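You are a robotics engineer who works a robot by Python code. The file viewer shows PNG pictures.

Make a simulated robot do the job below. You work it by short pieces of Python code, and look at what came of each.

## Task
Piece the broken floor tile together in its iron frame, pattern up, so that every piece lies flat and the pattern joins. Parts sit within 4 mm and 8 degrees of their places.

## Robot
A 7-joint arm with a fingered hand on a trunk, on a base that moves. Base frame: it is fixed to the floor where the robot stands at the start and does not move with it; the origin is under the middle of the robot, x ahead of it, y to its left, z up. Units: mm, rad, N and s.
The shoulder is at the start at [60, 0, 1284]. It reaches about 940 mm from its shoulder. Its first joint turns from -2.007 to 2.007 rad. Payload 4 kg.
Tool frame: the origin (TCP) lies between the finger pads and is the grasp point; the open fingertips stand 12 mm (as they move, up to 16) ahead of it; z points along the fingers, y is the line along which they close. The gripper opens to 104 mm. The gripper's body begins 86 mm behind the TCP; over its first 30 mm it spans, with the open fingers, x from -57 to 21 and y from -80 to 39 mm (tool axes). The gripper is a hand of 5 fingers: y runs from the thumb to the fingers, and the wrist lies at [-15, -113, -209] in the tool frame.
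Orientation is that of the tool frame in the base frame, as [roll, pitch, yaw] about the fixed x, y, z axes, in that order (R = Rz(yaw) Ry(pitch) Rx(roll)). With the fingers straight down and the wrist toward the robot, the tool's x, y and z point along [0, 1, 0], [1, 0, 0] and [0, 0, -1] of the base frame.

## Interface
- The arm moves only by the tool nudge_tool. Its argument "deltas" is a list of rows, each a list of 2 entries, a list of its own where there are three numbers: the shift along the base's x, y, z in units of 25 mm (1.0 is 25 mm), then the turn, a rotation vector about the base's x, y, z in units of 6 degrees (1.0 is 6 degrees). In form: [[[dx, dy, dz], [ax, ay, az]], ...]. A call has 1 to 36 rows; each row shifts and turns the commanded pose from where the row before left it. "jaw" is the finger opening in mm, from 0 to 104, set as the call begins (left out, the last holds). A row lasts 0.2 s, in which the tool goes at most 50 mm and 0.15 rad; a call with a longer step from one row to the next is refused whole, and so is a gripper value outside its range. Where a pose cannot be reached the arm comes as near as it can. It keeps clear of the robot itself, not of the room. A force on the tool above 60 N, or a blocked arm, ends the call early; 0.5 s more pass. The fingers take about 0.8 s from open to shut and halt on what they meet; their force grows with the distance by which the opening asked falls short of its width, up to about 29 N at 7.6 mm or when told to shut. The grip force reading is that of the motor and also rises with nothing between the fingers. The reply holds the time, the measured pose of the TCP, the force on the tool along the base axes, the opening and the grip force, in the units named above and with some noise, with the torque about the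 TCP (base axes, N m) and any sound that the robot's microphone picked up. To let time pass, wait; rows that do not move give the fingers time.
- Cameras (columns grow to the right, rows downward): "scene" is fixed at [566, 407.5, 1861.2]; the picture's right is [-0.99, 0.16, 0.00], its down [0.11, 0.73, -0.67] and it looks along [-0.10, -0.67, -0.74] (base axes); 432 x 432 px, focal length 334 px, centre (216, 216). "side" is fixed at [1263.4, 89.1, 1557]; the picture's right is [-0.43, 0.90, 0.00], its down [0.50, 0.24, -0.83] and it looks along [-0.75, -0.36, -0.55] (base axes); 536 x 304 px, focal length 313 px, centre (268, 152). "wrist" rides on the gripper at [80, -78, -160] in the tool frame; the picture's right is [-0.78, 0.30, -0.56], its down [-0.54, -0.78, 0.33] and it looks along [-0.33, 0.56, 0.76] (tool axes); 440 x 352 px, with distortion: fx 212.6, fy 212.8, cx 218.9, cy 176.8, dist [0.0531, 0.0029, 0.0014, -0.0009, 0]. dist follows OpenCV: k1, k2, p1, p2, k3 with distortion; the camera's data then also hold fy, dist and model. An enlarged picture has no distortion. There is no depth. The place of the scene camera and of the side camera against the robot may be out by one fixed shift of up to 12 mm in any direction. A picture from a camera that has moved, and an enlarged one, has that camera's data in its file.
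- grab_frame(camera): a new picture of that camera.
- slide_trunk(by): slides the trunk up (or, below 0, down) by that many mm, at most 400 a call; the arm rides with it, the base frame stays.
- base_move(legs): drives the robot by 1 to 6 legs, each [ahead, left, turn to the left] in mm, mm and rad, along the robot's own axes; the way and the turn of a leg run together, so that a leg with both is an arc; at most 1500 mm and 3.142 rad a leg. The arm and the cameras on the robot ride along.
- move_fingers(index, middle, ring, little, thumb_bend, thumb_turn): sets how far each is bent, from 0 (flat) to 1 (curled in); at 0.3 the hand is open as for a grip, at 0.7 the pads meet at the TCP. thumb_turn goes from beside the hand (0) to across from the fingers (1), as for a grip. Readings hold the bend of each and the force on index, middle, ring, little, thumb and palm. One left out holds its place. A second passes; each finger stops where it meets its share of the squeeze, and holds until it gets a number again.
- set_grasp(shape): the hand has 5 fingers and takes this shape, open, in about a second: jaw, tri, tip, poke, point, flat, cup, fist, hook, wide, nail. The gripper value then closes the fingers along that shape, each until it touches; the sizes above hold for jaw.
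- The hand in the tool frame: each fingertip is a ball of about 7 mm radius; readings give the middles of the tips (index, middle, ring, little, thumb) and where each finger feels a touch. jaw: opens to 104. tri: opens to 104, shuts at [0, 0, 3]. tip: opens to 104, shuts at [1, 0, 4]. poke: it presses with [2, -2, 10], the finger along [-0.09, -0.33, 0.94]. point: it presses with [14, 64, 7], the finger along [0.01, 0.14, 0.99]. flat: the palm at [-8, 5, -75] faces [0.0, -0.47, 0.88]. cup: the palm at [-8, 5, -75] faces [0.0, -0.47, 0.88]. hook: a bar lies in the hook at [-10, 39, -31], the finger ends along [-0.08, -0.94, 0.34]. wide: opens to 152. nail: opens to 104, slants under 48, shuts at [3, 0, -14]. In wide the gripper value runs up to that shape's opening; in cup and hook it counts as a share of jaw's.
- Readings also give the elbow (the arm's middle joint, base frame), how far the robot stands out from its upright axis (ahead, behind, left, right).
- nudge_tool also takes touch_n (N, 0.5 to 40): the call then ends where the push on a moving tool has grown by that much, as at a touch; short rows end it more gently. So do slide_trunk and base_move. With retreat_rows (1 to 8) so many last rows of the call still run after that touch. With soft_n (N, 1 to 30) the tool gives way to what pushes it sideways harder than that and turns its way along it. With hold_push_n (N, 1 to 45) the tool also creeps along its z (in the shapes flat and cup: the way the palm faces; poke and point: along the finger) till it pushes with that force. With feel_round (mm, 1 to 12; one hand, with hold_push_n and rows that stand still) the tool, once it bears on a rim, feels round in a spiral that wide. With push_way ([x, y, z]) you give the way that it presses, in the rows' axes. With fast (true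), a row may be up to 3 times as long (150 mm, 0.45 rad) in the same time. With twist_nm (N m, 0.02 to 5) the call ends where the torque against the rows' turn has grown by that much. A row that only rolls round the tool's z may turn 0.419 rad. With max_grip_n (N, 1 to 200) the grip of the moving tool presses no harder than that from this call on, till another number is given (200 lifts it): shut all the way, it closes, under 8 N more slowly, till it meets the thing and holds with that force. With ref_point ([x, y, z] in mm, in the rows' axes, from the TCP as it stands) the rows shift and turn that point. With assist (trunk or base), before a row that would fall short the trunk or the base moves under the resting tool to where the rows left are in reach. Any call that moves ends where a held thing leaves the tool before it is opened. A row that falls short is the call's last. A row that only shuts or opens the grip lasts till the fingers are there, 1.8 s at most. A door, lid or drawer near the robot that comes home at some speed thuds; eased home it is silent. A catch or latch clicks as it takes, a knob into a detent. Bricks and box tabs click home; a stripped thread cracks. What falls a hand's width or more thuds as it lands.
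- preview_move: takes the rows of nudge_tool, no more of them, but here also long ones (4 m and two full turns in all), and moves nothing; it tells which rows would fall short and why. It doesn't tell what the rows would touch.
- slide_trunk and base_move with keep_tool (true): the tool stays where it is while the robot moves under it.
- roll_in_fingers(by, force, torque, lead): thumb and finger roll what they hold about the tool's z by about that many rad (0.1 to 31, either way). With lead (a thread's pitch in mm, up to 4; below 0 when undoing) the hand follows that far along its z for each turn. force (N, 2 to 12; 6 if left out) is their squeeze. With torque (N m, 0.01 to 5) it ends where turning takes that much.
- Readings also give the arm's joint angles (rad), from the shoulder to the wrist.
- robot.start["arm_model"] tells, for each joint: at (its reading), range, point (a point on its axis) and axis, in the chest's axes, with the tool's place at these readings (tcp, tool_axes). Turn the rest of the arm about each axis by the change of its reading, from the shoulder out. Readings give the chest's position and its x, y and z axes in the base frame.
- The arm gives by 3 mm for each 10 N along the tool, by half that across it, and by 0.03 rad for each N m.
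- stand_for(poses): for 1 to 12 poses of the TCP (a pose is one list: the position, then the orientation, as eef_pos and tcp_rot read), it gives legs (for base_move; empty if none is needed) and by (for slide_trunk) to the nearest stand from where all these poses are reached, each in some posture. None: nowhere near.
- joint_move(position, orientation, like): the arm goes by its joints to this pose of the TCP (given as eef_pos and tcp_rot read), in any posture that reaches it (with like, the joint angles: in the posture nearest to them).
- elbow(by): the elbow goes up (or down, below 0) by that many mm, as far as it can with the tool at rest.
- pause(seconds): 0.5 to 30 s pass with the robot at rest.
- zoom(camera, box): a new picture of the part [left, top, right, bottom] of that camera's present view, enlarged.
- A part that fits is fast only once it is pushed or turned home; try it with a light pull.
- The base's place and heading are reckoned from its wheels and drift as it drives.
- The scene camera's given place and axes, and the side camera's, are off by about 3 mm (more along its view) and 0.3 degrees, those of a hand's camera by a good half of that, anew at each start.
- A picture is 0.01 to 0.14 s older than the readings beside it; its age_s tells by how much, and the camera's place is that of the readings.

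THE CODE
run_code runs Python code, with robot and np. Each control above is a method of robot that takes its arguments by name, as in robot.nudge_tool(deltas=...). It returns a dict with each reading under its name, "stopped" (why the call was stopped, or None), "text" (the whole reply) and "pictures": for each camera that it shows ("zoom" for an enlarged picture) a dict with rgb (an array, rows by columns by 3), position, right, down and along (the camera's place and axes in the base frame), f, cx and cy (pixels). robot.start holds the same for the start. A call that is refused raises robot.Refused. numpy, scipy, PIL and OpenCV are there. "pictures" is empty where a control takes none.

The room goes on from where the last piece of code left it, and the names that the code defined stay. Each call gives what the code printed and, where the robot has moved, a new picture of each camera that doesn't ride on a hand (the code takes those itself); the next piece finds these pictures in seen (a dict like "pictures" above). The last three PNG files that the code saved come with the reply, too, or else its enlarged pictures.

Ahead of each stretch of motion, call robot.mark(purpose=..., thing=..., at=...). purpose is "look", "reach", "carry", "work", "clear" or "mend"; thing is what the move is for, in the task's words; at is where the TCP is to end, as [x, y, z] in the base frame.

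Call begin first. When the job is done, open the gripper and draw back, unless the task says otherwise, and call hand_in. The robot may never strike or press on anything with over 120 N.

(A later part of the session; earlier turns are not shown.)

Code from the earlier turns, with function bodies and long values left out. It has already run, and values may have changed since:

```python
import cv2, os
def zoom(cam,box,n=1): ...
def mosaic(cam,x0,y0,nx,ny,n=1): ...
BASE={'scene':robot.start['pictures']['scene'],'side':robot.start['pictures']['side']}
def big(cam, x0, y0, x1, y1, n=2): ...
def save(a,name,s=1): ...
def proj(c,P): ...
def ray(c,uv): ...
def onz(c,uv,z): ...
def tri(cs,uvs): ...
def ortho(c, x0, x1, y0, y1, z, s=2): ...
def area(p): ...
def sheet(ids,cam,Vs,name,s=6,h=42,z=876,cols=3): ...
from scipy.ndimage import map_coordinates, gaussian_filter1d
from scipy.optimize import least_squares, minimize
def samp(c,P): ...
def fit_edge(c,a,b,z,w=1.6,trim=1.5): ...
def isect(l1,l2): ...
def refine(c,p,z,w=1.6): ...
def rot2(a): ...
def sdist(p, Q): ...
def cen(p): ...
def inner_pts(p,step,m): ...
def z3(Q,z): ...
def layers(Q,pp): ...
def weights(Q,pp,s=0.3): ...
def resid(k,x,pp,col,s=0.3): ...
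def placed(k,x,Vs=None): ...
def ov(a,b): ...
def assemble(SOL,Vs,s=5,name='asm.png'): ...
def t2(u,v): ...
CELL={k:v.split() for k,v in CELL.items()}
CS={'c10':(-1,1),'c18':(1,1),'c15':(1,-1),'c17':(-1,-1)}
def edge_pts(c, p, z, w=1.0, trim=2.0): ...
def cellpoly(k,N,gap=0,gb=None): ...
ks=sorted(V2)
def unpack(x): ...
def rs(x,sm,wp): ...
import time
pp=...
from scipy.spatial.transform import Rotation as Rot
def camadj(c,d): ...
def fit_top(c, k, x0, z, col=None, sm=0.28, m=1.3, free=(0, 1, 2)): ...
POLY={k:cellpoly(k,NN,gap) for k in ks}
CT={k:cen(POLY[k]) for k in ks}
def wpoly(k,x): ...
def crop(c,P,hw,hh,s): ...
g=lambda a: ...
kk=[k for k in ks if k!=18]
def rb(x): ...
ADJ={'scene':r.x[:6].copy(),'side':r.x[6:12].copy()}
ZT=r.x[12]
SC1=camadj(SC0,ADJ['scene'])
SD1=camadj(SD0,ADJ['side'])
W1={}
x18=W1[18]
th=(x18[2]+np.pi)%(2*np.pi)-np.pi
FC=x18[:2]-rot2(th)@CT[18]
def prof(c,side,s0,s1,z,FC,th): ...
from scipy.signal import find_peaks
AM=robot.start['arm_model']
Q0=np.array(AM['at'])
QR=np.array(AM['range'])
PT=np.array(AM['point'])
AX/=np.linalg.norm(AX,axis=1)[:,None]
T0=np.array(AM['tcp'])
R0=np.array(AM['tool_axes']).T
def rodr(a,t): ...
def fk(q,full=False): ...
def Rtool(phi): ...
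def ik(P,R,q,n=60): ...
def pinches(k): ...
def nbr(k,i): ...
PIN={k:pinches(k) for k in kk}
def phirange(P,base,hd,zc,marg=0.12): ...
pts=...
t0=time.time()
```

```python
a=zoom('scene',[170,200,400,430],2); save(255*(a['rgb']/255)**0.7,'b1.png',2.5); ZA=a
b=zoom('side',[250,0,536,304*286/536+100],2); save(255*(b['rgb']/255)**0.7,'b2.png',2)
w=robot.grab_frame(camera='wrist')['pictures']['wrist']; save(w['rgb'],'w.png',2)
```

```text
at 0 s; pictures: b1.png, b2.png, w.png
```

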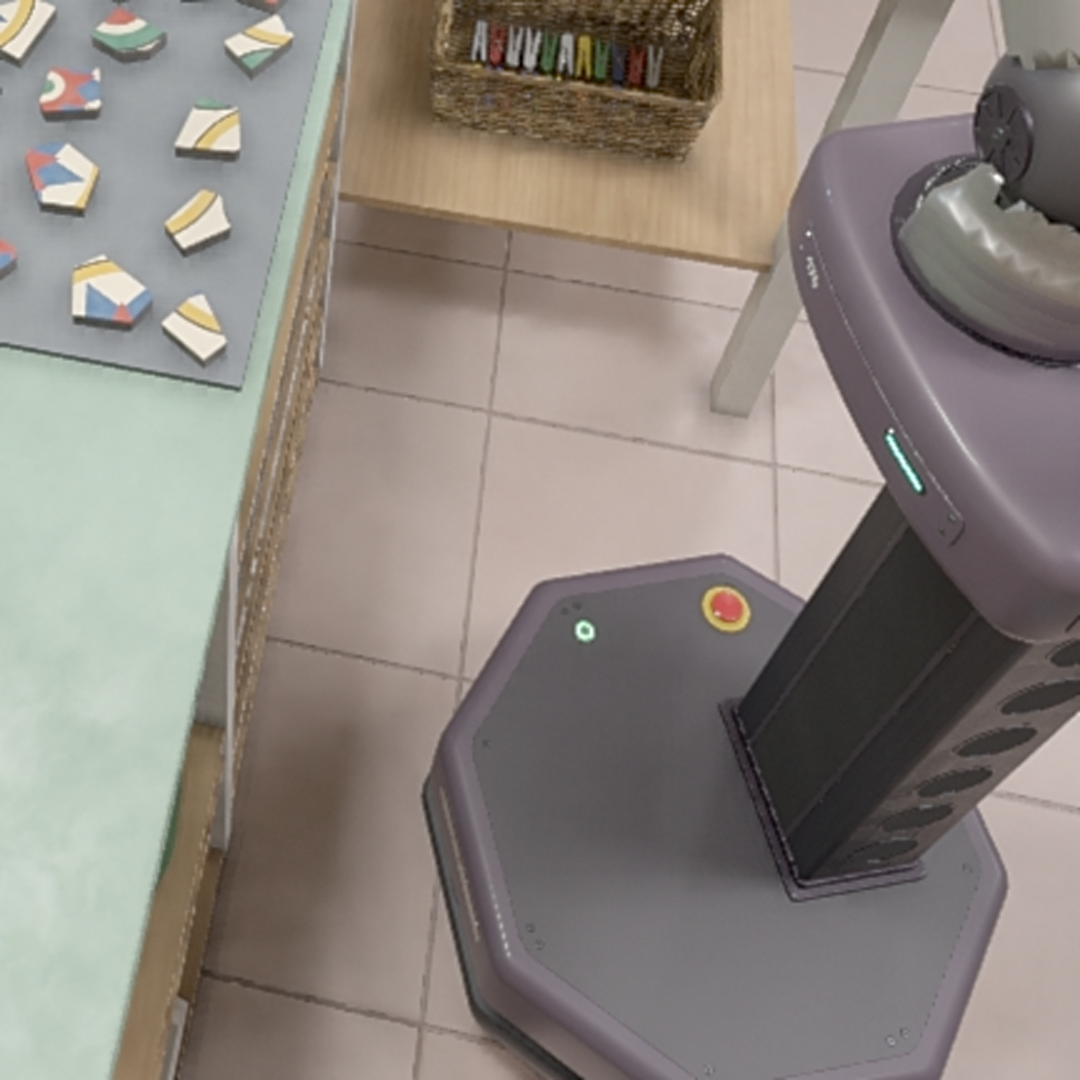

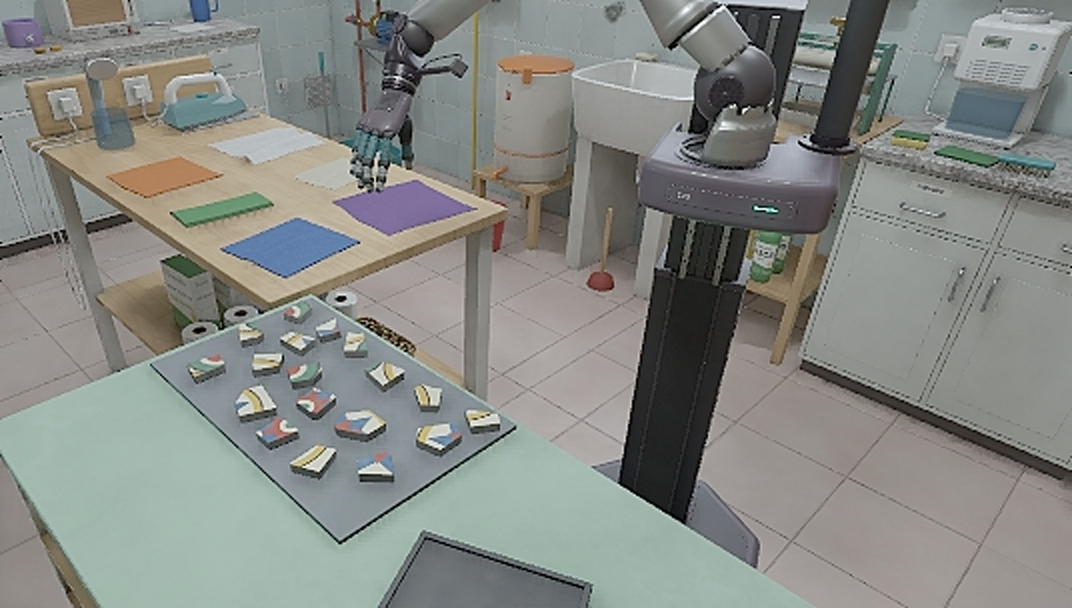

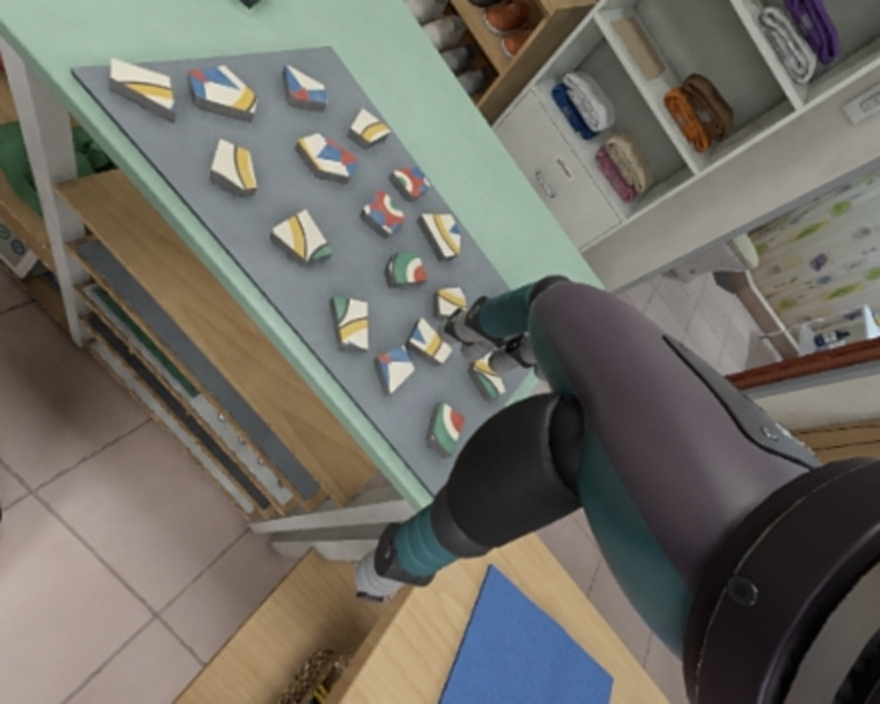

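```python
def label(Q): return weights(Q,pp,0.01).argmax(-1)
def boundary_pts():
    out=[]
    def circ(c,r):
        a=np.arange(0,2*np.pi,1.0/r); n=np.stack([np.cos(a),np.sin(a)],1); out.append((c+r*n,n))
    for key in('g','w','y0','y1','d1'): circ(np.zeros(2),pp[key])
    for s in CS.values():
        for key in('c0','c1','c2','c3'): circ(np.array(s)*pp['h'],pp[key])
    for ro,ri,off in((pp['bo'],pp['bi'],0),(pp['ro'],pp['ri'],np.pi/8)):
        vs=[(ro if i%2==0 else ri)*np.array([np.cos(off+i*np.pi/8),np.sin(off+i*np.pi/8)]) for i in range(17)]
        for a,b in zip(vs,vs[1:]):
            L=np.linalg.norm(b-a); t=(b-a)/L; s=np.arange(1,L-1,1.0); out.append((a+s[:,None]*t,np.tile([t[1],-t[0]],(len(s),1))))
    P=np.concatenate([o[0] for o in out]); n=np.concatenate([o[1] for o in out])
    a,b=label(P-0.2*n),label(P+0.2*n); ok=(a!=b)&(label(P-1.6*n)==a)&(label(P+1.6*n)==b)
    return P[ok],n[ok],a[ok],b[ok]
BP=boundary_pts()
def mkmodel():
    M={}
    for k in ks:
        p=POLY[k]; m=sdist(p,BP[0])<-1.8; L=[[a[m]] for a in BP]
        for i in range(len(p)):
            a,b=p[i],p[(i+1)%len(p)]; l=np.linalg.norm(b-a); t=(b-a)/l; n=np.array([t[1],-t[0]]); s=np.arange(2,l-2,1.0)
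            Q=a+s[:,None]*t; la=label(Q-0.1*n); ok=(label(Q-2*n)==la)&(label(Q-n+1.2*t)==la)&(label(Q-n-1.2*t)==la)&(la!=5)
            for j,v in enumerate((Q[ok],np.tile(n,(ok.sum(),1)),la[ok],np.full(ok.sum(),-1))): L[j].append(v)
        P,n,a,b=[np.concatenate(l) for l in L]
        M[k]=(z3(P-CT[k],0),z3(n,0),a,b)
    return M
MOD=mkmodel()
def Rz(a): return rodr(np.array([0,0,1.]),a)
def pose2(x,z=None): return (Rz(x[2]),np.r_[x[:2],ZT if z is None else z])
def colors(c,objs):
    # per-class colours in this picture, from the pieces at their assumed poses
    I=[];l=[]
    for k,(R,t) in objs:
        q=inner_pts(POLY[k],2.0,2.0); P=z3(q-CT[k],0)@R.T+t; uv=proj(c,P); H,W=c['rgb'].shape[:2]
        ok=(uv[:,0]>0)&(uv[:,0]<W-1)&(uv[:,1]>0)&(uv[:,1]<H-1); I.append(samp(c,P[ok])); l.append(label(q[ok]))
    I=np.concatenate(I); l=np.concatenate(l)
    return np.array([np.median(I[l==j],0) if (l==j).sum()>3 else np.full(3,np.nan) for j in range(6)])
def measure(c,k,R,t,w,col,tol=0.3):
    P,n,a,b=MOD[k]; Pw=P@R.T+t; nw=n@R.T; H,W=c['rgb'].shape[:2]
    uv=proj(c,Pw); ok=(uv[:,0]>4)&(uv[:,0]<W-5)&(uv[:,1]>4)&(uv[:,1]<H-5)&((Pw-c['position'])@c['along']>30)
    idx=np.where(ok)[0]
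    if len(idx)==0: return idx,np.zeros((0,2))
    st=0.1; e=11; ds=np.arange(-w-e*st,w+e*st+1e-6,st)
    I=samp(c,Pw[idx,None]+ds[None,:,None]*nw[idx,None]); Is=gaussian_filter1d(I,2.5,axis=1)
    ca=col[a[idx]]; cb=col[b[idx]]; out=b[idx]<0
    def mism(J,cc):
        s=np.clip((J*cc[:,None]).sum(-1)/(cc*cc).sum(-1)[:,None],0.62,1.35)
        return np.linalg.norm(J-s[...,None]*cc[:,None],axis=-1)/np.maximum(np.linalg.norm(cc,axis=-1),150)[:,None]
    A=Is[:,:-2*e]; B=Is[:,2*e:]; G=np.gradient(Is,axis=1)[:,e:-e]/st
    ma=mism(A,ca); mb=np.where(out[:,None],0,mism(B,cb))
    d=np.where(out[:,None,None],B-A,(cb-ca)[:,None]); dn=np.linalg.norm(d,axis=-1); g=(G*d).sum(-1)/np.maximum(dn,1)
    con=np.linalg.norm(B-A,axis=-1)
    good=(ma<tol*0.45)&(mb<tol*0.6)&(con>np.where(out[:,None],30,0.4*dn))
    j=np.where(good,g,-1).argmax(1); r=np.arange(len(idx)); j1=np.clip(j,1,g.shape[1]-2)
    g0,g1,g2=g[r,j1-1],g[r,j1],g[r,j1+1]
    ok=good[r,j]&(j==j1)&(g1>=g0)&(g1>=g2)&(g1>12)
    dd=ds[e:-e][j1]+st*0.5*(g0-g2)/np.minimum(g0-2*g1+g2,-1e-6)
    return idx[ok],proj(c,Pw[idx[ok]]+dd[ok,None]*nw[idx[ok]])
def eres(c,k,R,t,idx,uv):
    P,n=MOD[k][0][idx],MOD[k][1][idx]; d=ray(c,uv)@R; o=(c['position']-t)@R
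    X=o-d*(o[2]/d[:,2])[:,None]
    return ((X-P)*n).sum(1)
def track(views,x0,build,ws=(3,1.5,0.8),prior=None,sig=0.15,verbose=False):
    # build(x) -> list of (view index, camera, k, R, t); views: list of colour tables
    x=np.array(x0,float)
    for w in ws:
        ms=[measure(c,k,R,t,w,views[v]) for v,c,k,R,t in build(x)]
        def f(x):
            r=[eres(c,k,R,t,*m)/sig for (v,c,k,R,t),m in zip(build(x),ms)]
            return np.concatenate(r)
        fs=max(1.5,w/sig/5)
        def ff(x):
            r=f(x); r=np.sign(r)*fs*np.sqrt(np.log1p((r/fs)**2))*0.4
            return np.r_[r,prior(x)] if prior else r
        o=least_squares(ff,x,x_scale='jac',max_nfev=15); x=o.x
    r=f(x)*sig; cov=np.linalg.pinv(o.jac.T@o.jac)
    return x,dict(n=[len(m[0]) for m in ms],med=float(np.median(np.abs(r))) if len(r) else None,inl=int((np.abs(r)<0.35).sum()),sd=np.sqrt(np.diag(cov)),ms=ms)
def overlay(c,objs,s=1,col=(255,0,255)):
    im=np.clip(c['rgb'],0,255).astype(np.uint8)
    im=cv2.resize(im,None,fx=s,fy=s,interpolation=cv2.INTER_CUBIC)
    for k,(R,t) in objs:
        uv=(proj(c,z3(POLY[k]-CT[k],0)@R.T+t)+.5)*s-.5
        cv2.polylines(im,[np.round(uv*16).astype(np.int32)],True,col,1,cv2.LINE_AA,4)
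    return im
OB=[(k,pose2(W1[k])) for k in ks]
COLS={'scene':colors(SC1,OB),'side':colors(SD1,OB[:-1])}; print(COLS)
wz=zoom('wrist',[30,10,280,210],3); print({a:(b if a!='rgb' else b.shape) for a,b in wz.items()})
save(overlay(wz,OB[:-1],2.5),'w.png')
print('leg foot',onz(camadj(ZA,ADJ['scene']),np.array([228,845.])/2.5,0)@[0.934,-0.357,0],onz(camadj(ZA,ADJ['scene']),np.array([323,365.])/2.5,0)@[0.934,-0.357,0])
```

```text
{'scene': array([[223.88036 , 214.65152 , 195.68652 ],
       [105.547935, 143.60713 , 120.91063 ],
       [183.64331 , 100.02398 ,  86.16186 ],
       [102.83739 , 129.85118 , 160.3342  ],
       [211.30751 , 179.66609 ,  97.99534 ],
       [ 95.68884 ,  92.51333 ,  84.90699 ]], dtype=float32), 'side': array([[181.73192 , 184.60869 , 172.83011 ],
       [ 87.49392 , 124.989006, 109.46829 ],
       [149.44592 ,  87.143684,  78.06912 ],
       [ 83.36099 , 111.60417 , 141.2049  ],
       [171.09694 , 154.3633  ,  88.689095],
       [ 70.95257 ,  74.035355,  71.453896]], dtype=float32)}
{'position': array([ 120.8, -435.9, 1271.3]), 'right': array([ 0.2967, -0.7759,  0.5568]), 'down': array([-0.7778, -0.5347, -0.3306]), 'along': array([ 0.5542, -0.335 , -0.762 ]), 'f': 383.6, 'cx': 328.3, 'cy': 291.2, 'age_s': 0.099, 'rgb': (351, 440, 3)}
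leg foot 481.4465883719949 479.0238449470489
at 0 s; pictures: w.png
```

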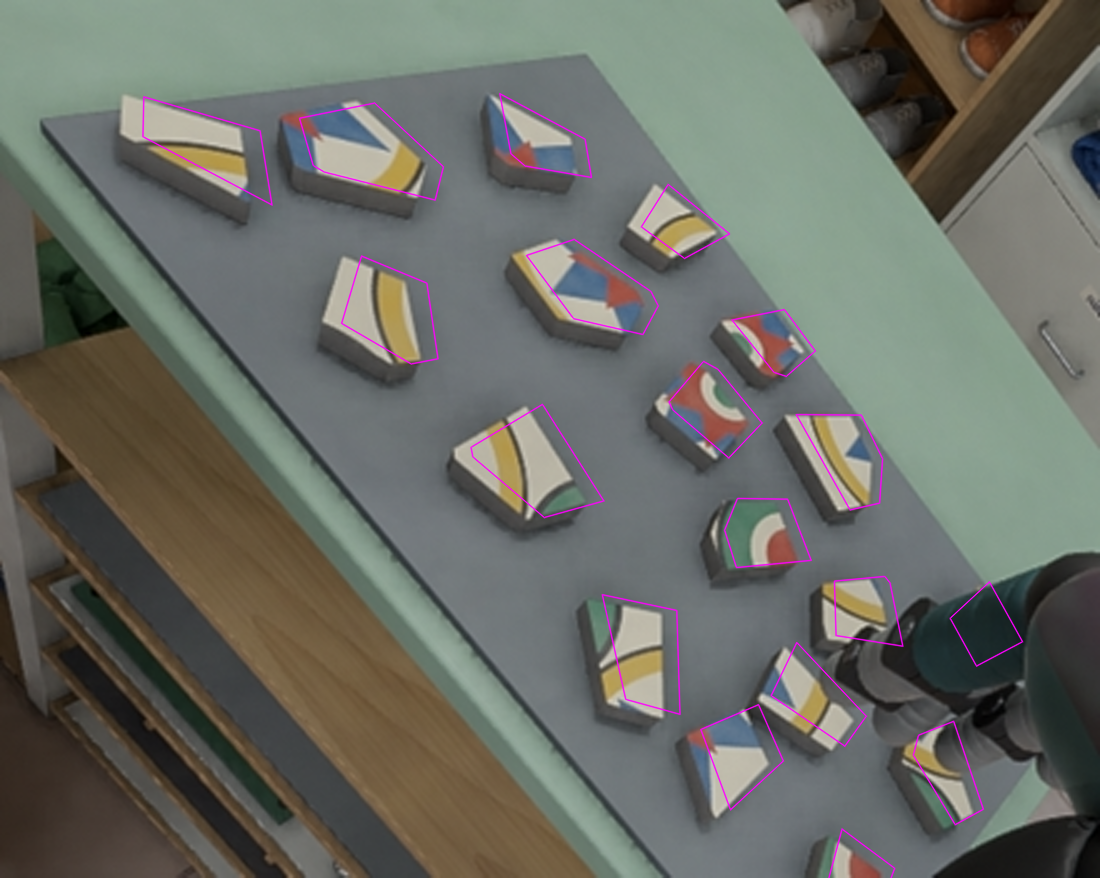

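```python
vis=[0,1,2,3,4,5,6,7,8,9,10,11,12,13]
wz2=zoom('wrist',[45,20,235,172],3)
def bld(x): 
    c=camadj(wz2,x); return [(0,c,k,*pose2(W1[k])) for k in vis[:12]]
x=np.array([0,-10,0,0,0,0.]); x[:3]=[4,-9,4]
COLS['wrist']=COLS['scene']*0.8
x,inf=track([COLS['wrist']],x,bld,ws=(6,4,3,2),prior=lambda x:np.r_[x[:3]/10,x[3:]/0.004],sig=0.3)
print(x,inf['n'],inf['med'],inf['sd'])
COLS['wrist']=colors(camadj(wz2,x),[(k,pose2(W1[k])) for k in vis[:12]]); print(COLS['wrist'])
x,inf=track([COLS['wrist']],x,bld,ws=(2,1.5),prior=lambda x:np.r_[x[:3]/10,x[3:]/0.004],sig=0.3)
print(x,inf['n'],inf['med'],inf['sd'])
save(overlay(camadj(wz2,x),OB[:-1],2.5),'w.png')
XW0=x.copy()
```

```text
[ 6.16528882e+00 -5.05357298e+00  7.98707934e-01 -1.82982953e-03
 -2.99232432e-04 -6.03126507e-04] [224, 292, 197, 244, 280, 285, 328, 253, 201, 248, 199, 378] 0.19005491621355067 [0.13853758 0.20030437 0.21260402 0.00028591 0.00038235 0.00023706]
[[186.08023  181.6489   166.3504  ]
 [ 87.24117  120.73897  102.50706 ]
 [150.56966   82.5126    71.582535]
 [ 82.59453  105.71723  132.0842  ]
 [174.726    151.45541   84.86339 ]
 [ 89.25191   84.87672   71.52038 ]]
[ 6.17494730e+00 -5.08472899e+00  8.04593625e-01 -1.78228761e-03
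 -2.71851279e-04 -5.71952880e-04] [224, 294, 200, 241, 285, 286, 329, 251, 203, 248, 202, 395] 0.19109896238688823 [0.13813184 0.1996061  0.21190133 0.00028428 0.00038104 0.00023659]
at 0 s; pictures: w.png
```

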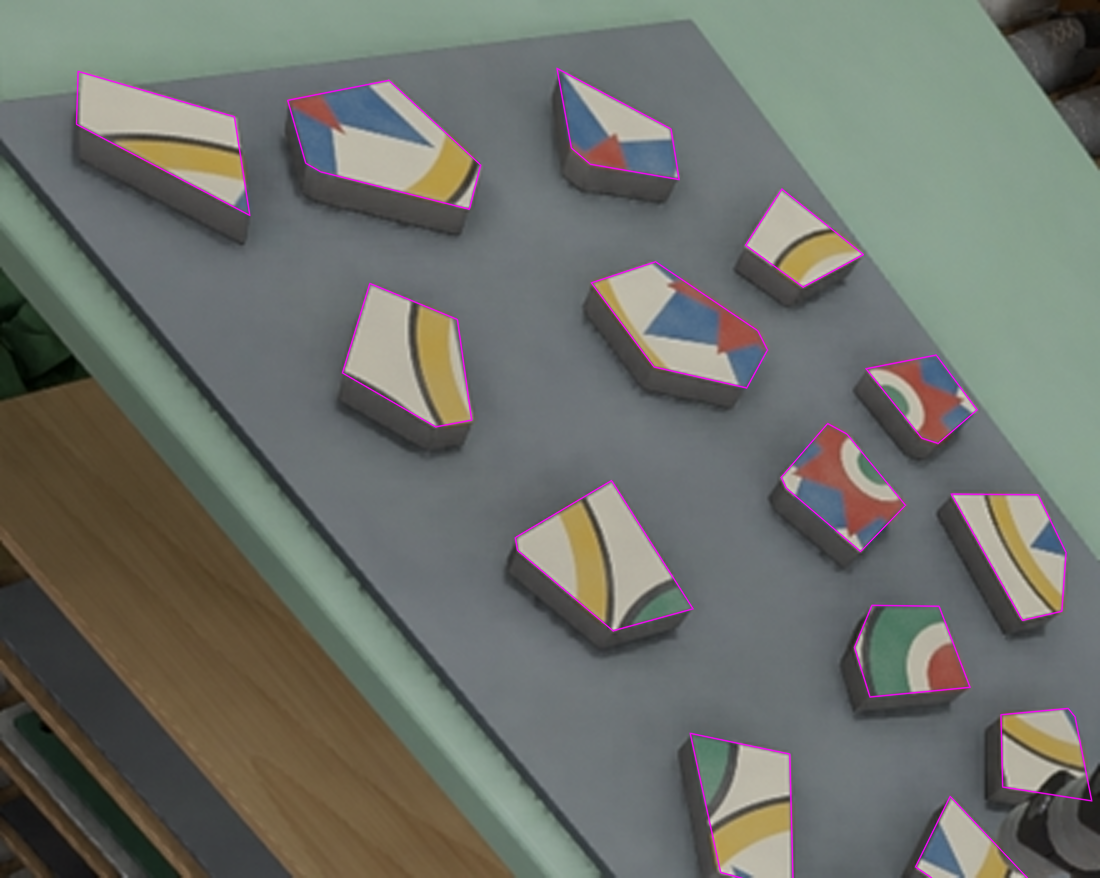

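```python
OFF=XW0[:3].copy()   # camera world = arm frame + OFF
TH=th
def tilepose(k,d=(0,0)): return np.r_[FC+rot2(TH)@(CT[k]+np.array(d)),TH]
WR=R0.T@(PT[5]-T0); HA=R0.T@AX[6]; print(WR,HA,np.linalg.norm(PT[3]-PT[1]),np.linalg.norm(PT[5]-PT[3]))
def armcheck(P,phi,Sh):
    R=Rtool(phi); W=P+R@WR; d=np.linalg.norm(W-Sh)
    if d>699: return d,3
    u=(W-Sh)/d; up=np.array([0,0,1.])-u*u[2]; up/=np.linalg.norm(up); E=Sh+u*d/2+up*np.sqrt(350**2-d*d/4)
    f=(W-E)/350; return d,np.arccos(f@(R@HA))
nvec=np.array([0.934,-0.357]); avec=np.array([0.357,0.934])
def wrap(a): return (a+np.pi)%(2*np.pi)-np.pi
def options(k,Sh):
    out=[]
    for pi_,b in enumerate(PIN[k]):
        if b[7]>18 or b[8]<5.5: continue
        for s in(0,1):
            a=b[3]+s*np.pi; m=(b[5]+b[6])/2
            r=[]
            for x in(W1[k],tilepose(k)):
                P=np.r_[x[:2]+rot2(x[2])@m,ZT]; az=np.arctan2(*(P-Sh)[1::-1]); phi=az+wrap(a+x[2]-az)
                r.append((phi,*armcheck(P,phi,Sh),phi-az))
            cost=max(max((q[1]-660)/25,(q[2]-1.5)/0.45,(abs(q[3])-1.6)/1.0) for q in r)
            out.append((cost,pi_,s,r))
    return sorted(out,key=lambda o:o[0])
for zc in(1284,1220,1160,1100):
    for a in(-140,-110,-80,-50,-20,10):
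        Sh=np.r_[229.6*nvec+a*avec,zc]
        c={k:options(k,Sh)[0][0] for k in kk}
        print(zc,a,round(max(c.values()),2),{k:round(v,2) for k,v in c.items() if v>0.6}.__repr__().replace('np.float64',''))
```

```text
[ -14.94623 -113.47761 -209.28799] [3.79491033e-05 6.01806049e-01 7.98643398e-01] 350.0894457135205 349.9319076620479
1284 -140 3.33 {2: (0.72), 3: (0.91), 4: 3.33, 11: (1.42), 14: (1.31)}
1284 -110 3.33 {3: (0.82), 4: 3.33, 11: 3.33, 14: (1.36)}
1284 -80 3.33 {3: (0.73), 4: (1.3), 11: 3.33, 14: (0.94)}
1284 -50 3.33 {3: (0.64), 11: 3.33}
1284 -20 3.33 {11: 3.33}
1284 10 1.48 {11: (1.48), 14: (0.61)}
1220 -140 3.33 {3: (0.81), 4: 3.33, 11: (1.42), 14: (1.31)}
1220 -110 1.44 {3: (0.82), 4: (1.44), 11: (1.37), 14: (1.13)}
1220 -80 1.52 {3: (0.73), 4: (0.68), 11: (1.52)}
1220 -50 3.33 {3: (0.64), 11: 3.33}
1220 -20 1.46 {11: (1.46)}
1220 10 0.87 {11: (0.87)}
1160 -140 3.33 {3: (0.81), 4: 3.33, 11: (1.42), 14: (1.31)}
1160 -110 1.37 {3: (0.82), 4: (1.08), 11: (1.37), 14: (0.77)}
1160 -80 1.32 {3: (0.73), 11: (1.32)}
1160 -50 3.33 {3: (0.64), 11: 3.33}
1160 -20 1.1 {11: (1.1)}
1160 10 0.5 {}
1100 -140 3.33 {3: (0.81), 4: 3.33, 11: (1.42), 14: (1.31)}
1100 -110 1.37 {3: (0.82), 4: (0.93), 11: (1.37), 14: (0.61)}
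1100 -80 1.32 {3: (0.73), 11: (1.32)}
1100 -50 1.45 {3: (0.64), 11: (1.45)}
1100 -20 0.95 {11: (0.95)}
1100 10 0.47 {}
at 0 s; pictures: none, as the robot has not moved
```

```python
for zc in(1200,1160,1130):
    for a in(0,15,30,45,60,80):
        Sh=np.r_[229.6*nvec+a*avec,zc]
        c={k:options(k,Sh)[0][0] for k in kk}
        print(zc,a,round(max(c.values()),2),{k:round(v,2) for k,v in c.items() if v>0.3}.__repr__().replace('np.float64',''))
Sh=np.r_[229.6*nvec+25*avec,1160]
def pickclear(k,b,present):
    # room for each fingertip beside the piece on the mat
    x=W1[k]; d=rot2(x[2])@np.array([np.cos(b[3]),np.sin(b[3])]); r=[]
    for c,s in((b[5],1),(b[6],-1)):
        p=x[:2]+rot2(x[2])@c+s*d*14
        def dist(poly):
            a=poly; e=np.roll(poly,-1,0)-a; u=np.clip(((p-a)*e).sum(1)/(e*e).sum(1),0,1); return np.linalg.norm(a+u[:,None]*e-p,axis=1).min()
        r.append(min((round(dist(wpoly(j,W1[j]))-7),j) for j in present if j!=k))
    return r
for k in kk:
    for o in options(k,Sh)[:4]:
        if o[0]>1.1: continue
        b=PIN[k][o[1]]; f,t=(nbr(k,b[1]),nbr(k,b[2])) if o[2]==0 else (nbr(k,b[2]),nbr(k,b[1]))
        print(k,o[1:3],'cost %.2f'%o[0],'finger',f,'thumb',t,'ang %.0f'%b[7],'pick phi %.0f d %.0f j6 %.2f'%(np.degrees(o[3][0][0]),*o[3][0][1:3]),'| place phi %.0f d %.0f j6 %.2f'%(np.degrees(o[3][1][0]),*o[3][1][1:3]),pickclear(k,b,kk))
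```

```text
1200 0 0.92 {3: (0.5), 11: (0.92)}
1200 15 0.63 {3: (0.46), 11: (0.63)}
1200 30 1.02 {3: (0.42), 11: (1.02)}
1200 45 1.2 {3: (0.39), 11: (1.2)}
1200 60 1.14 {3: (0.35), 11: (1.14)}
1200 80 1.08 {3: (0.31), 11: (1.08), 17: (0.63)}
1160 0 0.7 {3: (0.5), 11: (0.7)}
1160 15 0.46 {3: (0.46), 11: (0.4)}
1160 30 0.8 {3: (0.42), 11: (0.8)}
1160 45 0.99 {3: (0.39), 11: (0.99)}
1160 60 0.92 {3: (0.35), 11: (0.92)}
1160 80 0.86 {3: (0.31), 11: (0.86), 17: (0.41)}
1130 0 0.59 {3: (0.5), 11: (0.59)}
1130 15 0.46 {3: (0.46)}
1130 30 0.69 {3: (0.42), 11: (0.69)}
1130 45 0.88 {3: (0.39), 11: (0.88)}
1130 60 0.82 {3: (0.35), 11: (0.82)}
1130 80 0.75 {3: (0.31), 11: (0.75), 17: (0.3)}
0 (0, 1) cost -1.23 finger 14 thumb 10 ang 3 pick phi -54 d 211 j6 0.69 | place phi 2 d 451 j6 0.11 [(73, 1), (1, 1)]
0 (1, 1) cost -0.24 finger rim thumb 1 ang 11 pick phi 26 d 294 j6 0.64 | place phi 82 d 569 j6 0.99 [(51, 1), (25, 1)]
0 (1, 0) cost 0.51 finger 1 thumb rim ang 11 pick phi -154 d 378 j6 0.95 | place phi -98 d 587 j6 1.23 [(51, 1), (25, 1)]
1 (0, 1) cost -0.00 finger 0 thumb 7 ang 17 pick phi -125 d 396 j6 0.86 | place phi 87 d 577 j6 1.08 [(52, 0), (31, 3)]
1 (0, 0) cost 0.03 finger 7 thumb 0 ang 17 pick phi 55 d 418 j6 0.87 | place phi -93 d 560 j6 1.11 [(52, 0), (31, 3)]
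2 (1, 0) cost -0.11 finger 5 thumb 7 ang 13 pick phi 35 d 476 j6 0.77 | place phi -94 d 568 j6 1.06 [(76, 5), (25, 4)]
2 (1, 1) cost 0.37 finger 7 thumb 5 ang 13 pick phi -145 d 536 j6 1.20 | place phi 86 d 615 j6 1.23 [(76, 5), (25, 4)]
3 (0, 1) cost 0.44 finger 15 thumb 5 ang 8 pick phi -164 d 420 j6 1.01 | place phi -1 d 525 j6 0.16 [(31, 1), (46, 6)]
4 (0, 0) cost -0.11 finger 8 thumb 14 ang 15 pick phi 23 d 465 j6 0.76 | place phi -86 d 607 j6 1.13 [(27, 5), (42, 7)]
4 (0, 1) cost 0.37 finger 14 thumb 8 ang 15 pick phi -157 d 524 j6 1.18 | place phi 94 d 654 j6 1.33 [(27, 5), (42, 7)]
5 (1, 1) cost 0.08 finger 2 thumb rim ang 10 pick phi -95 d 496 j6 0.68 | place phi 84 d 622 j6 1.26 [(25, 2), (31, 8)]
5 (1, 0) cost 0.55 finger rim thumb 2 ang 10 pick phi 85 d 642 j6 1.51 | place phi -96 d 569 j6 1.04 [(25, 2), (31, 8)]
5 (0, 1) cost 0.77 finger 3 thumb 17 ang 2 pick phi -174 d 638 j6 1.58 | place phi 5 d 486 j6 0.24 [(68, 2), (21, 4)]
6 (0, 1) cost 0.15 finger 10 thumb 13 ang 9 pick phi -113 d 360 j6 0.59 | place phi 99 d 557 j6 1.16 [(23, 3), (27, 9)]
6 (0, 0) cost 0.60 finger 13 thumb 10 ang 9 pick phi 67 d 512 j6 1.21 | place phi -81 d 489 j6 0.88 [(23, 3), (27, 9)]
6 (1, 1) cost 0.83 finger 1 thumb rim ang 11 pick phi -198 d 508 j6 1.26 | place phi 14 d 411 j6 0.28 [(53, 7), (63, 9)]
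7 (1, 1) cost -0.90 finger 8 thumb 13 ang 8 pick phi -11 d 468 j6 0.50 | place phi 7 d 463 j6 0.18 [(36, 10), (17, 8)]
7 (0, 0) cost -0.30 finger 2 thumb 1 ang 3 pick phi -97 d 453 j6 0.53 | place phi -79 d 535 j6 0.90 [(22, 10), (13, 4)]
7 (0, 1) cost 0.75 finger 1 thumb 2 ang 3 pick phi 83 d 630 j6 1.54 | place phi 101 d 622 j6 1.33 [(22, 10), (13, 4)]
8 (0, 1) cost -1.15 finger 11 thumb 7 ang 1 pick phi -20 d 509 j6 0.35 | place phi -1 d 504 j6 0.06 [(17, 7), (61, 11)]
8 (1, 0) cost -0.07 finger 12 thumb 4 ang 9 pick phi -111 d 547 j6 0.82 | place phi -92 d 605 j6 1.15 [(15, 11), (30, 5)]
8 (1, 1) cost 0.41 finger 4 thumb 12 ang 9 pick phi 69 d 667 j6 1.55 | place phi 88 d 644 j6 1.29 [(15, 11), (30, 5)]
9 (0, 1) cost -0.08 finger 2 thumb rim ang 4 pick phi -157 d 475 j6 0.93 | place phi -1 d 421 j6 0.21 [(40, 6), (24, 12)]
9 (1, 1) cost 0.30 finger 13 thumb 17 ang 6 pick phi -57 d 379 j6 0.31 | place phi 99 d 586 j6 1.27 [(61, 6), (28, 12)]
10 (0, 1) cost -0.06 finger rim thumb 6 ang 2 pick phi -135 d 522 j6 0.89 | place phi 92 d 537 j6 1.03 [(7, 7), (27, 13)]
10 (0, 0) cost 0.23 finger 6 thumb rim ang 2 pick phi 45 d 606 j6 1.29 | place phi -88 d 515 j6 1.02 [(7, 7), (27, 13)]
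11 (0, 0) cost 0.66 finger 16 thumb 18 ang 4 pick phi 49 d 677 j6 1.49 | place phi -95 d 665 j6 1.35 [(16, 8), (30, 14)]
11 (0, 1) cost 1.09 finger 18 thumb 16 ang 4 pick phi -131 d 599 j6 1.03 | place phi 85 d 687 j6 1.41 [(16, 8), (30, 14)]
12 (0, 1) cost -1.03 finger 16 thumb 2 ang 2 pick phi -42 d 460 j6 0.42 | place phi 0 d 514 j6 0.13 [(21, 9), (6, 13)]
12 (1, 0) cost -0.39 finger 3 thumb 8 ang 7 pick phi -119 d 454 j6 0.51 | place phi -77 d 576 j6 0.91 [(33, 15), (9, 9)]
12 (1, 1) cost 0.92 finger 8 thumb 3 ang 7 pick phi 61 d 634 j6 1.55 | place phi 103 d 683 j6 1.59 [(33, 15), (9, 9)]
13 (1, 0) cost -0.31 finger 9 thumb 6 ang 7 pick phi -7 d 556 j6 0.82 | place phi -80 d 490 j6 0.84 [(9, 14), (6, 12)]
13 (1, 1) cost 0.44 finger 6 thumb 9 ang 7 pick phi -187 d 630 j6 1.45 | place phi 100 d 578 j6 1.24 [(9, 14), (6, 12)]
14 (1, 1) cost 0.08 finger rim thumb 4 ang 8 pick phi -143 d 595 j6 1.05 | place phi 100 d 646 j6 1.33 [(26, 10), (30, 13)]
14 (1, 0) cost 0.18 finger 4 thumb rim ang 8 pick phi 37 d 665 j6 1.42 | place phi -80 d 592 j6 1.08 [(26, 10), (30, 13)]
15 (1, 1) cost -0.39 finger rim thumb 3 ang 6 pick phi -10 d 601 j6 0.96 | place phi -3 d 571 j6 0.21 [(76, 12), (42, 16)]
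15 (0, 0) cost -0.33 finger rim thumb 16 ang 4 pick phi -90 d 503 j6 0.12 | place phi -83 d 641 j6 1.08 [(64, 16), (38, 12)]
16 (0, 1) cost -0.59 finger rim thumb 12 ang 1 pick phi -129 d 609 j6 0.84 | place phi 2 d 562 j6 0.21 [(33, 14), (62, 15)]
17 (0, 1) cost -1.10 finger 5 thumb rim ang 0 pick phi -34 d 629 j6 0.56 | place phi 3 d 437 j6 0.26 [(31, 14), (105, 14)]
17 (1, 0) cost -0.42 finger rim thumb 9 ang 6 pick phi -118 d 647 j6 0.89 | place phi -81 d 492 j6 0.78 [(68, 16), (53, 14)]
at 0 s; pictures: none, as the robot has not moved
```

```python
st=robot.start
def TP(r): return np.array(r['eef_pos'],float),Rot.from_euler('xyz',r['tcp_rot']).as_matrix()
def fz(cam,P,hw,n=2):
    b=camadj(BASE[cam],ADJ[cam]); u,v=proj(b,P)+0.5; H,W=b['rgb'].shape[:2]
    hh=hw*H/W; u=np.clip(u,hw,W-hw); v=np.clip(v,hh,H-hh)
    return camadj(zoom(cam,[u-hw,v-hh,u+hw,v+hh],n),ADJ[cam])
def drawtips(c,r,off,s=2,im=None):
    p,R=TP(r)
    if im is None: im=cv2.resize(np.clip(255*(np.clip(c['rgb'],0,255)/255)**0.75,0,255).astype(np.uint8),None,fx=s,fy=s,interpolation=cv2.INTER_CUBIC)
    for t in r['fingertips']:
        X=p+R@np.array(t)+off; uv=(proj(c,X)+.5)*s-.5; rad=7*c['f']/((X-c['position'])@c['along'])*s
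        cv2.circle(im,tuple(np.round(uv*16).astype(int).tolist()),int(rad*16),(255,255,0),1,cv2.LINE_AA,4)
    return im
p,R=TP(st)
save(drawtips(fz('scene',p+[0,0,30],36),st,OFF,2.5),'h1.png'); save(drawtips(fz('side',p+[0,0,30],45),st,OFF,2.5),'h2.png')
save(drawtips(zoom('wrist',[150,120,400,320],2),st,0,2.5),'h3.png')
print(st['text'])
```

```text
time: 0.0
eef_pos: [198.0, -517.3, 1108.9]
tcp_rot: [3.141, -0.002, 1.57]
contact_force: [1.0, 0.6, -0.7]
torque: [0.0, -0.02, 0.02]
finger_gap: 103.5
grasp_force: 0.0
shape: jaw
bend: [0.3, 0.3, 0.3, 0.3, 0.3, 0.97]
finger forces: [0.1, 0.1, 0.1, 0.0, 0.1, 0.1]
fingertips: [[6.3, 58.0, 2.5], [-10.2, 58.7, 3.8], [-28.1, 58.9, -0.1], [-43.3, 57.1, -19.4], [-1.1, -59.3, 1.9]]
joint angles: [1.641, 0.806, 0.178, 1.412, 0.63, 0.993, -1.887]
elbow: [43.2, -253.9, 1526.1]
trunk travel left (down, up): [-864.0, 126.0]
robot x, y, heading: [-0.9, 3.7, -0.002]
stands out: [276.0, 276.0, 276.0, 586.0]
chest position: [-0.1, -1.7, 1284.1]
chest axes: [[1.0, 0.0, -0.0001], [0.0, 1.0, 0.0013], [0.0001, -0.0013, 1.0]]
at 0 s; pictures: h1.png, h2.png, h3.png
```

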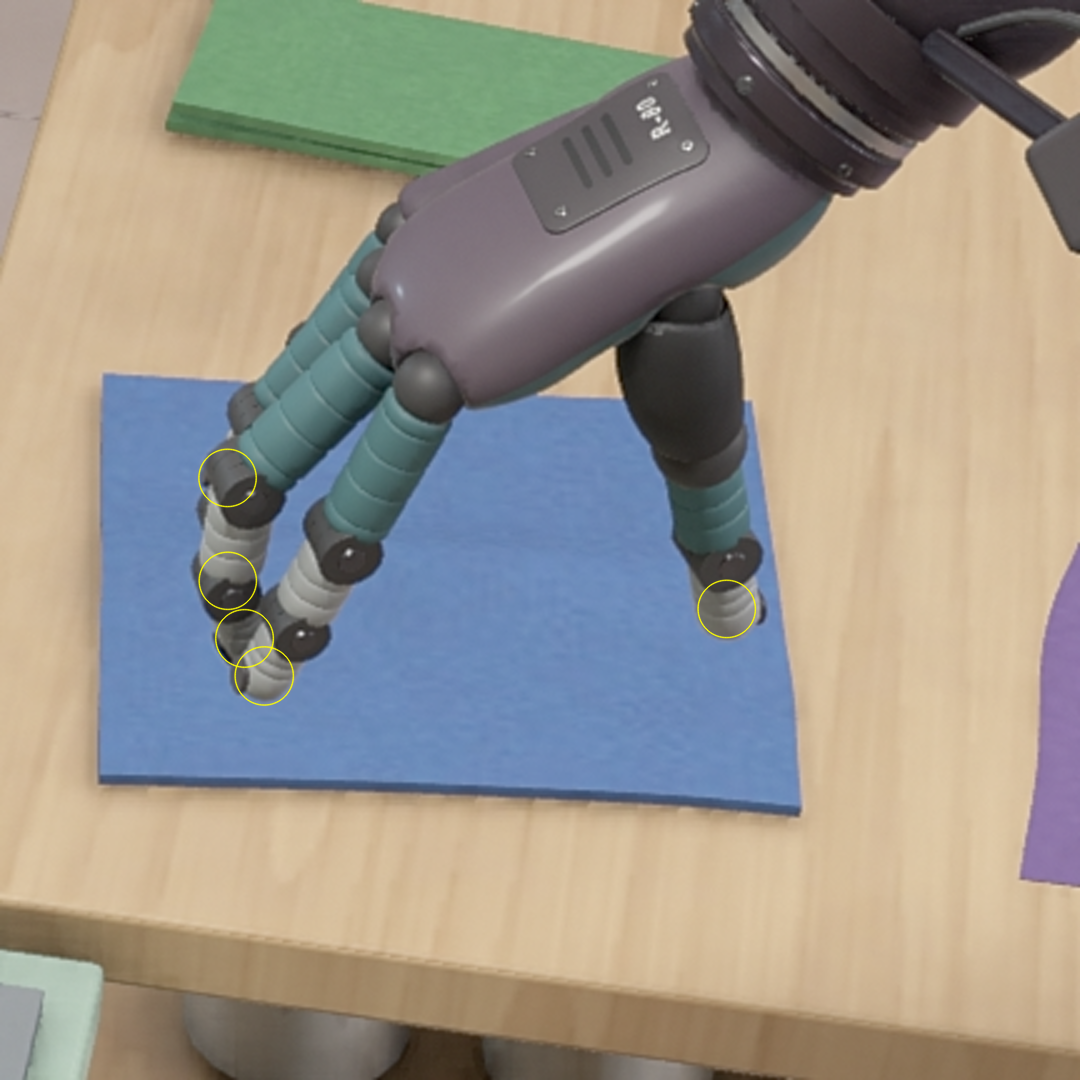

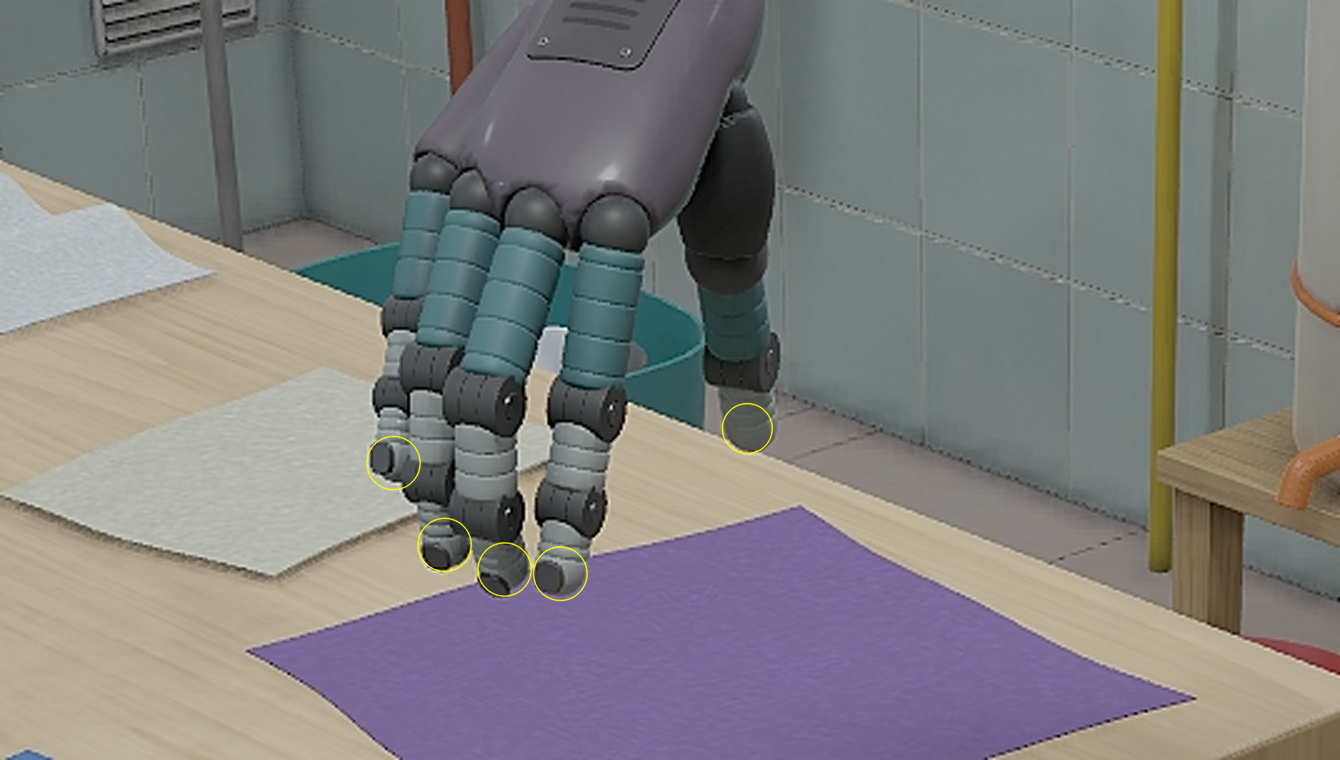

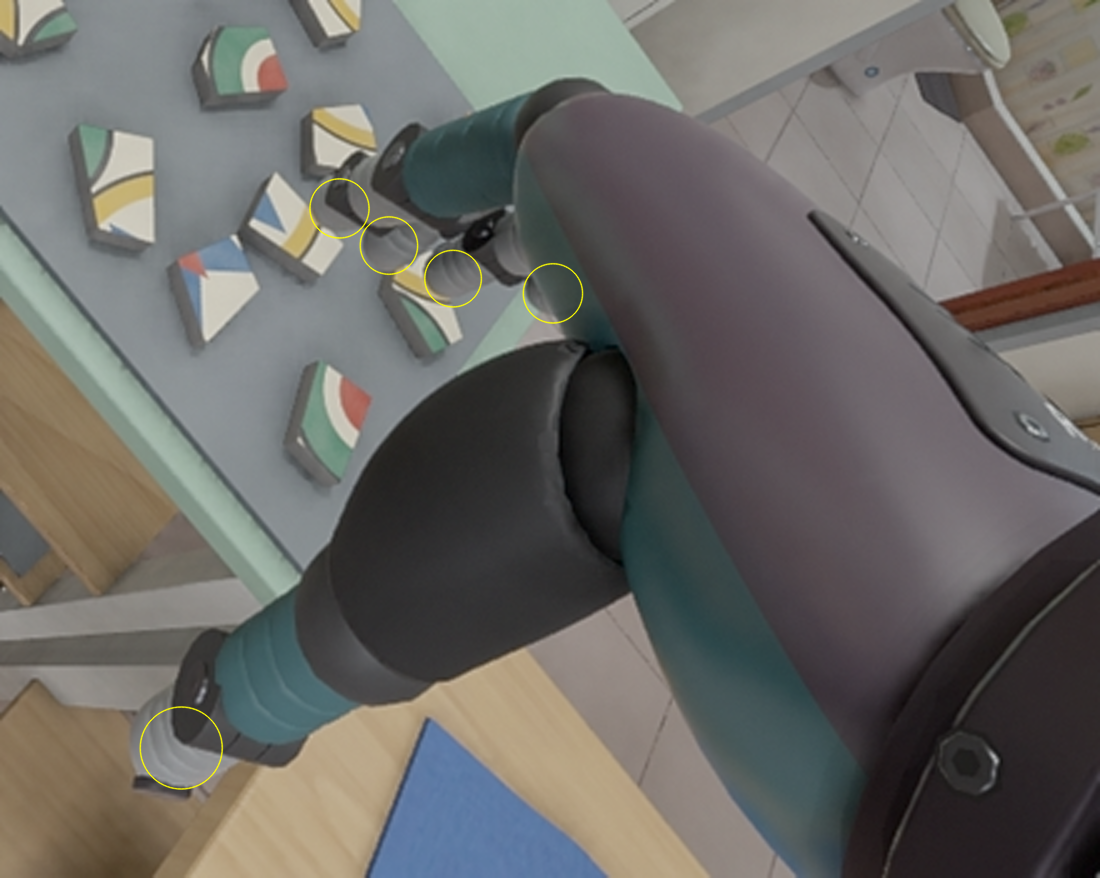

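```python
LOG=[]
def show(r,keys=('stopped','time','eef_pos','tcp_rot','contact_force','finger_gap','grasp_force','finger forces','fingertips','joint angles','elbow','chest position')):
    print({k:(np.round(r[k],3).tolist() if isinstance(r.get(k),(list,np.ndarray,tuple)) else r.get(k)) for k in keys})
robot.mark(purpose='reach',thing='tile piece (top edge, beside the corner piece)',at=[489,-614,905])
r=robot.set_grasp(shape='tip'); show(r); LOG.append(r)
a=-0.363; D=np.array([156.,-41.])-np.array([-0.9,3.7])
Vm=np.array([[np.sin(a)/a,-(1-np.cos(a))/a],[(1-np.cos(a))/a,np.sin(a)/a]]); leg=np.linalg.solve(Vm,D); print(leg)
r=robot.base_move(legs=[[float(leg[0]),float(leg[1]),a]]); print(r['text']); LOG.append(r)
if r['stopped'] is None:
    r=robot.slide_trunk(by=-140); print(r['text']); LOG.append(r)
```

```text
{'stopped': None, 'time': 0.9, 'eef_pos': [198.1, -517.4, 1109.3], 'tcp_rot': [3.141, -0.002, 1.57], 'contact_force': [-0.1, -0.1, 1.1], 'finger_gap': 103.5, 'grasp_force': 0.0, 'finger forces': [0.0, 0.0, 0.0, 0.1, 0.1, 0.0], 'fingertips': [[1.0, 57.8, 2.8], [-9.3, -4.3, -41.5], [-25.5, -8.3, -49.9], [-36.4, -9.1, -54.8], [-1.1, -59.3, 1.9]], 'joint angles': [1.639, 0.806, 0.178, 1.41, 0.628, 0.995, -1.883], 'elbow': [43.2, -253.9, 1526.1], 'chest position': [-0.1, -1.7, 1284.1]}
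[163.28637471 -15.73072912]
time: 2.8
eef_pos: [152.7, -599.1, 1109.3]
tcp_rot: [3.142, -0.002, 1.197]
contact_force: [0.2, 0.2, -0.3]
torque: [-0.05, 0.03, -0.03]
finger_gap: 104.0
grasp_force: 0.1
shape: tip
bend: [0.3, 0.93, 0.95, 0.96, 0.3, 0.97]
finger forces: [0.0, 0.1, 0.0, 0.0, 0.0, 0.0]
fingertips: [[0.0, 57.7, 1.6], [-8.4, -4.2, -46.8], [-25.3, -7.0, -54.9], [-36.4, -7.7, -61.7], [0.1, -59.9, 1.3]]
joint angles: [1.639, 0.808, 0.178, 1.41, 0.628, 0.995, -1.883]
elbow: [103.5, -294.1, 1525.3]
trunk travel left (down, up): [-864.0, 126.0]
robot x, y, heading: [156.4, -42.5, -0.372]
stands out: [276.0, 276.0, 276.0, 586.0]
chest position: [155.7, -47.4, 1284.5]
chest axes: [[0.9313, -0.3643, -0.0003], [0.3643, 0.9313, 0.0014], [-0.0002, -0.0014, 1.0]]
time: 5.0
eef_pos: [152.5, -598.8, 970.9]
tcp_rot: [3.142, -0.002, 1.197]
contact_force: [-0.2, 0.8, -1.0]
torque: [0.02, 0.04, -0.04]
finger_gap: 104.0
grasp_force: 0.0
shape: tip
bend: [0.3, 0.93, 0.95, 0.96, 0.3, 0.97]
finger forces: [0.0, 0.1, 0.0, 0.1, 0.1, 0.1]
fingertips: [[0.0, 57.7, 1.6], [-8.4, -4.2, -46.8], [-25.3, -7.0, -54.9], [-36.4, -7.7, -61.7], [0.1, -59.9, 1.3]]
joint angles: [1.639, 0.806, 0.178, 1.408, 0.63, 0.997, -1.883]
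elbow: [105.9, -295.9, 1387.1]
trunk travel left (down, up): [-724.0, 266.0]
robot x, y, heading: [156.7, -42.5, -0.372]
stands out: [276.0, 276.0, 276.0, 586.0]
chest position: [156.6, -44.9, 1143.9]
chest axes: [[0.9313, -0.3643, -0.0001], [0.3643, 0.9313, 0.0013], [-0.0004, -0.0012, 1.0]]
at 5 s; pictures: scene, side
```

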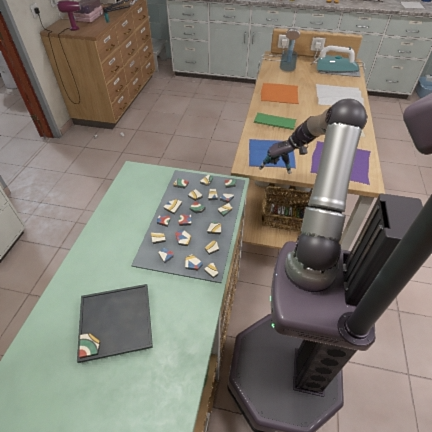

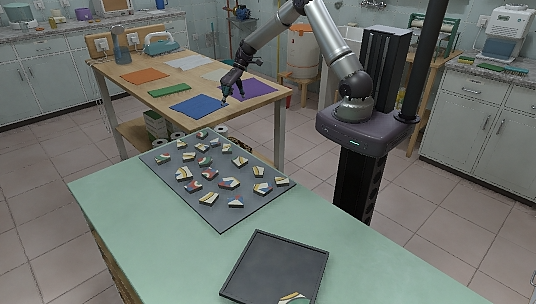

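```python
CUR=LOG[-1]
def phi_of(R): return np.arctan2(R[1,1],R[0,1])
def rows_from(P,Rs):
    return [[((P[i+1]-P[i])/25).tolist(),(Rot.from_matrix(Rs[i+1]@Rs[i].T).as_rotvec()/np.radians(6)).tolist()] for i in range(len(P)-1)]
def sstep(u): u=np.clip(u,0,1); return u*u*(3-2*u)
def transit(p0,R0_,p1,R1,dphi,zc=None,up=0.0,via=None,vmax=46,wmax=0.142):
    # one flowing path: rise first, cross at height zc, sink at the end; dphi is the whole turn about z
    tilt=Rot.from_matrix(Rz(-dphi)@R1@R0_.T).as_rotvec()
    u=np.linspace(0,1,801); a=0.14 if up else 0.0
    s=np.clip((u-a*0.6)/(0.97-a*0.6),0,1); e=0.12
    s=np.where(s<e,s*s/(2*e),np.where(s>1-e,1-e-(1-s)**2/(2*e),s-e/2))/(1-e)
    if via is None: xy=p0[:2]+s[:,None]*(p1-p0)[:2]
    else: xy=((1-s)**2)[:,None]*p0[:2]+(2*s*(1-s))[:,None]*np.array(via)+(s*s)[:,None]*p1[:2]
    if zc is None: zc=max(p0[2],p1[2])
    z=p0[2]+(zc-p0[2])*sstep(u/0.2)+(p1[2]-zc)*sstep((u-0.72)/0.28)
    P=np.c_[xy,z]
    for n in range(3,73):
        ix=np.round(np.linspace(0,800,n+1)).astype(int)
        if np.linalg.norm(np.diff(P[ix],axis=0),axis=1).max()<vmax and np.abs(np.diff(s[ix])).max()*(abs(dphi)+np.linalg.norm(tilt))<wmax: break
    return rows_from(P[ix],[Rz(dphi*t)@Rot.from_rotvec(tilt*t).as_matrix()@R0_ for t in s[ix]])
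def nudge(rows,**kw):
    global CUR
    for i in range(0,len(rows),36):
        r=robot.nudge_tool(deltas=rows[i:i+36],**kw); CUR=r; LOG.append(r)
        if r['stopped']: print('STOPPED',r['stopped']); break
    return r
def preview(rows): return robot.preview_move(deltas=rows[:36])['text']
def grasp_def(k,pi_,s):
    b=PIN[k][pi_]; return dict(k=k,a=b[3]+s*np.pi,m=(b[5]+b[6])/2,w=np.linalg.norm(b[5]-b[6]))
def grasp_pose(g,x,dz):
    return np.r_[x[:2]+rot2(x[2])@g['m'],ZT+dz],g['a']+x[2]
ONMAT=set(kk); WP={k:W1[k].copy() for k in ks}; INFR=[18]
G=grasp_def(14,1,0); print(G)
P,ph=grasp_pose(G,WP[14],32); p0,R0_=TP(CUR); dphi=wrap(ph-phi_of(R0_)); print(P-OFF,np.degrees(ph),np.degrees(dphi))
rows=transit(p0,R0_,P-OFF,Rtool(ph),dphi,zc=p0[2]); print(len(rows),preview(rows))
```

```text
{'k': 14, 'a': np.float64(4.834562028024293), 'm': array([ 0.02276728, -0.1854246 ]), 'w': np.float64(40.89682177426791)}
[ 491.62009036 -605.1109461   908.5235694 ] 36.96823488571026 58.38514013011904
11 every row is in reach
fingertips at the last pose, as now bent (base frame): [[539.0, -569.0, 906.0], [495.0, -614.0, 955.0], [502.0, -629.0, 963.0], [508.0, -638.0, 970.0], [445.0, -641.0, 905.0]]
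at 5 s; pictures: scene, side
```

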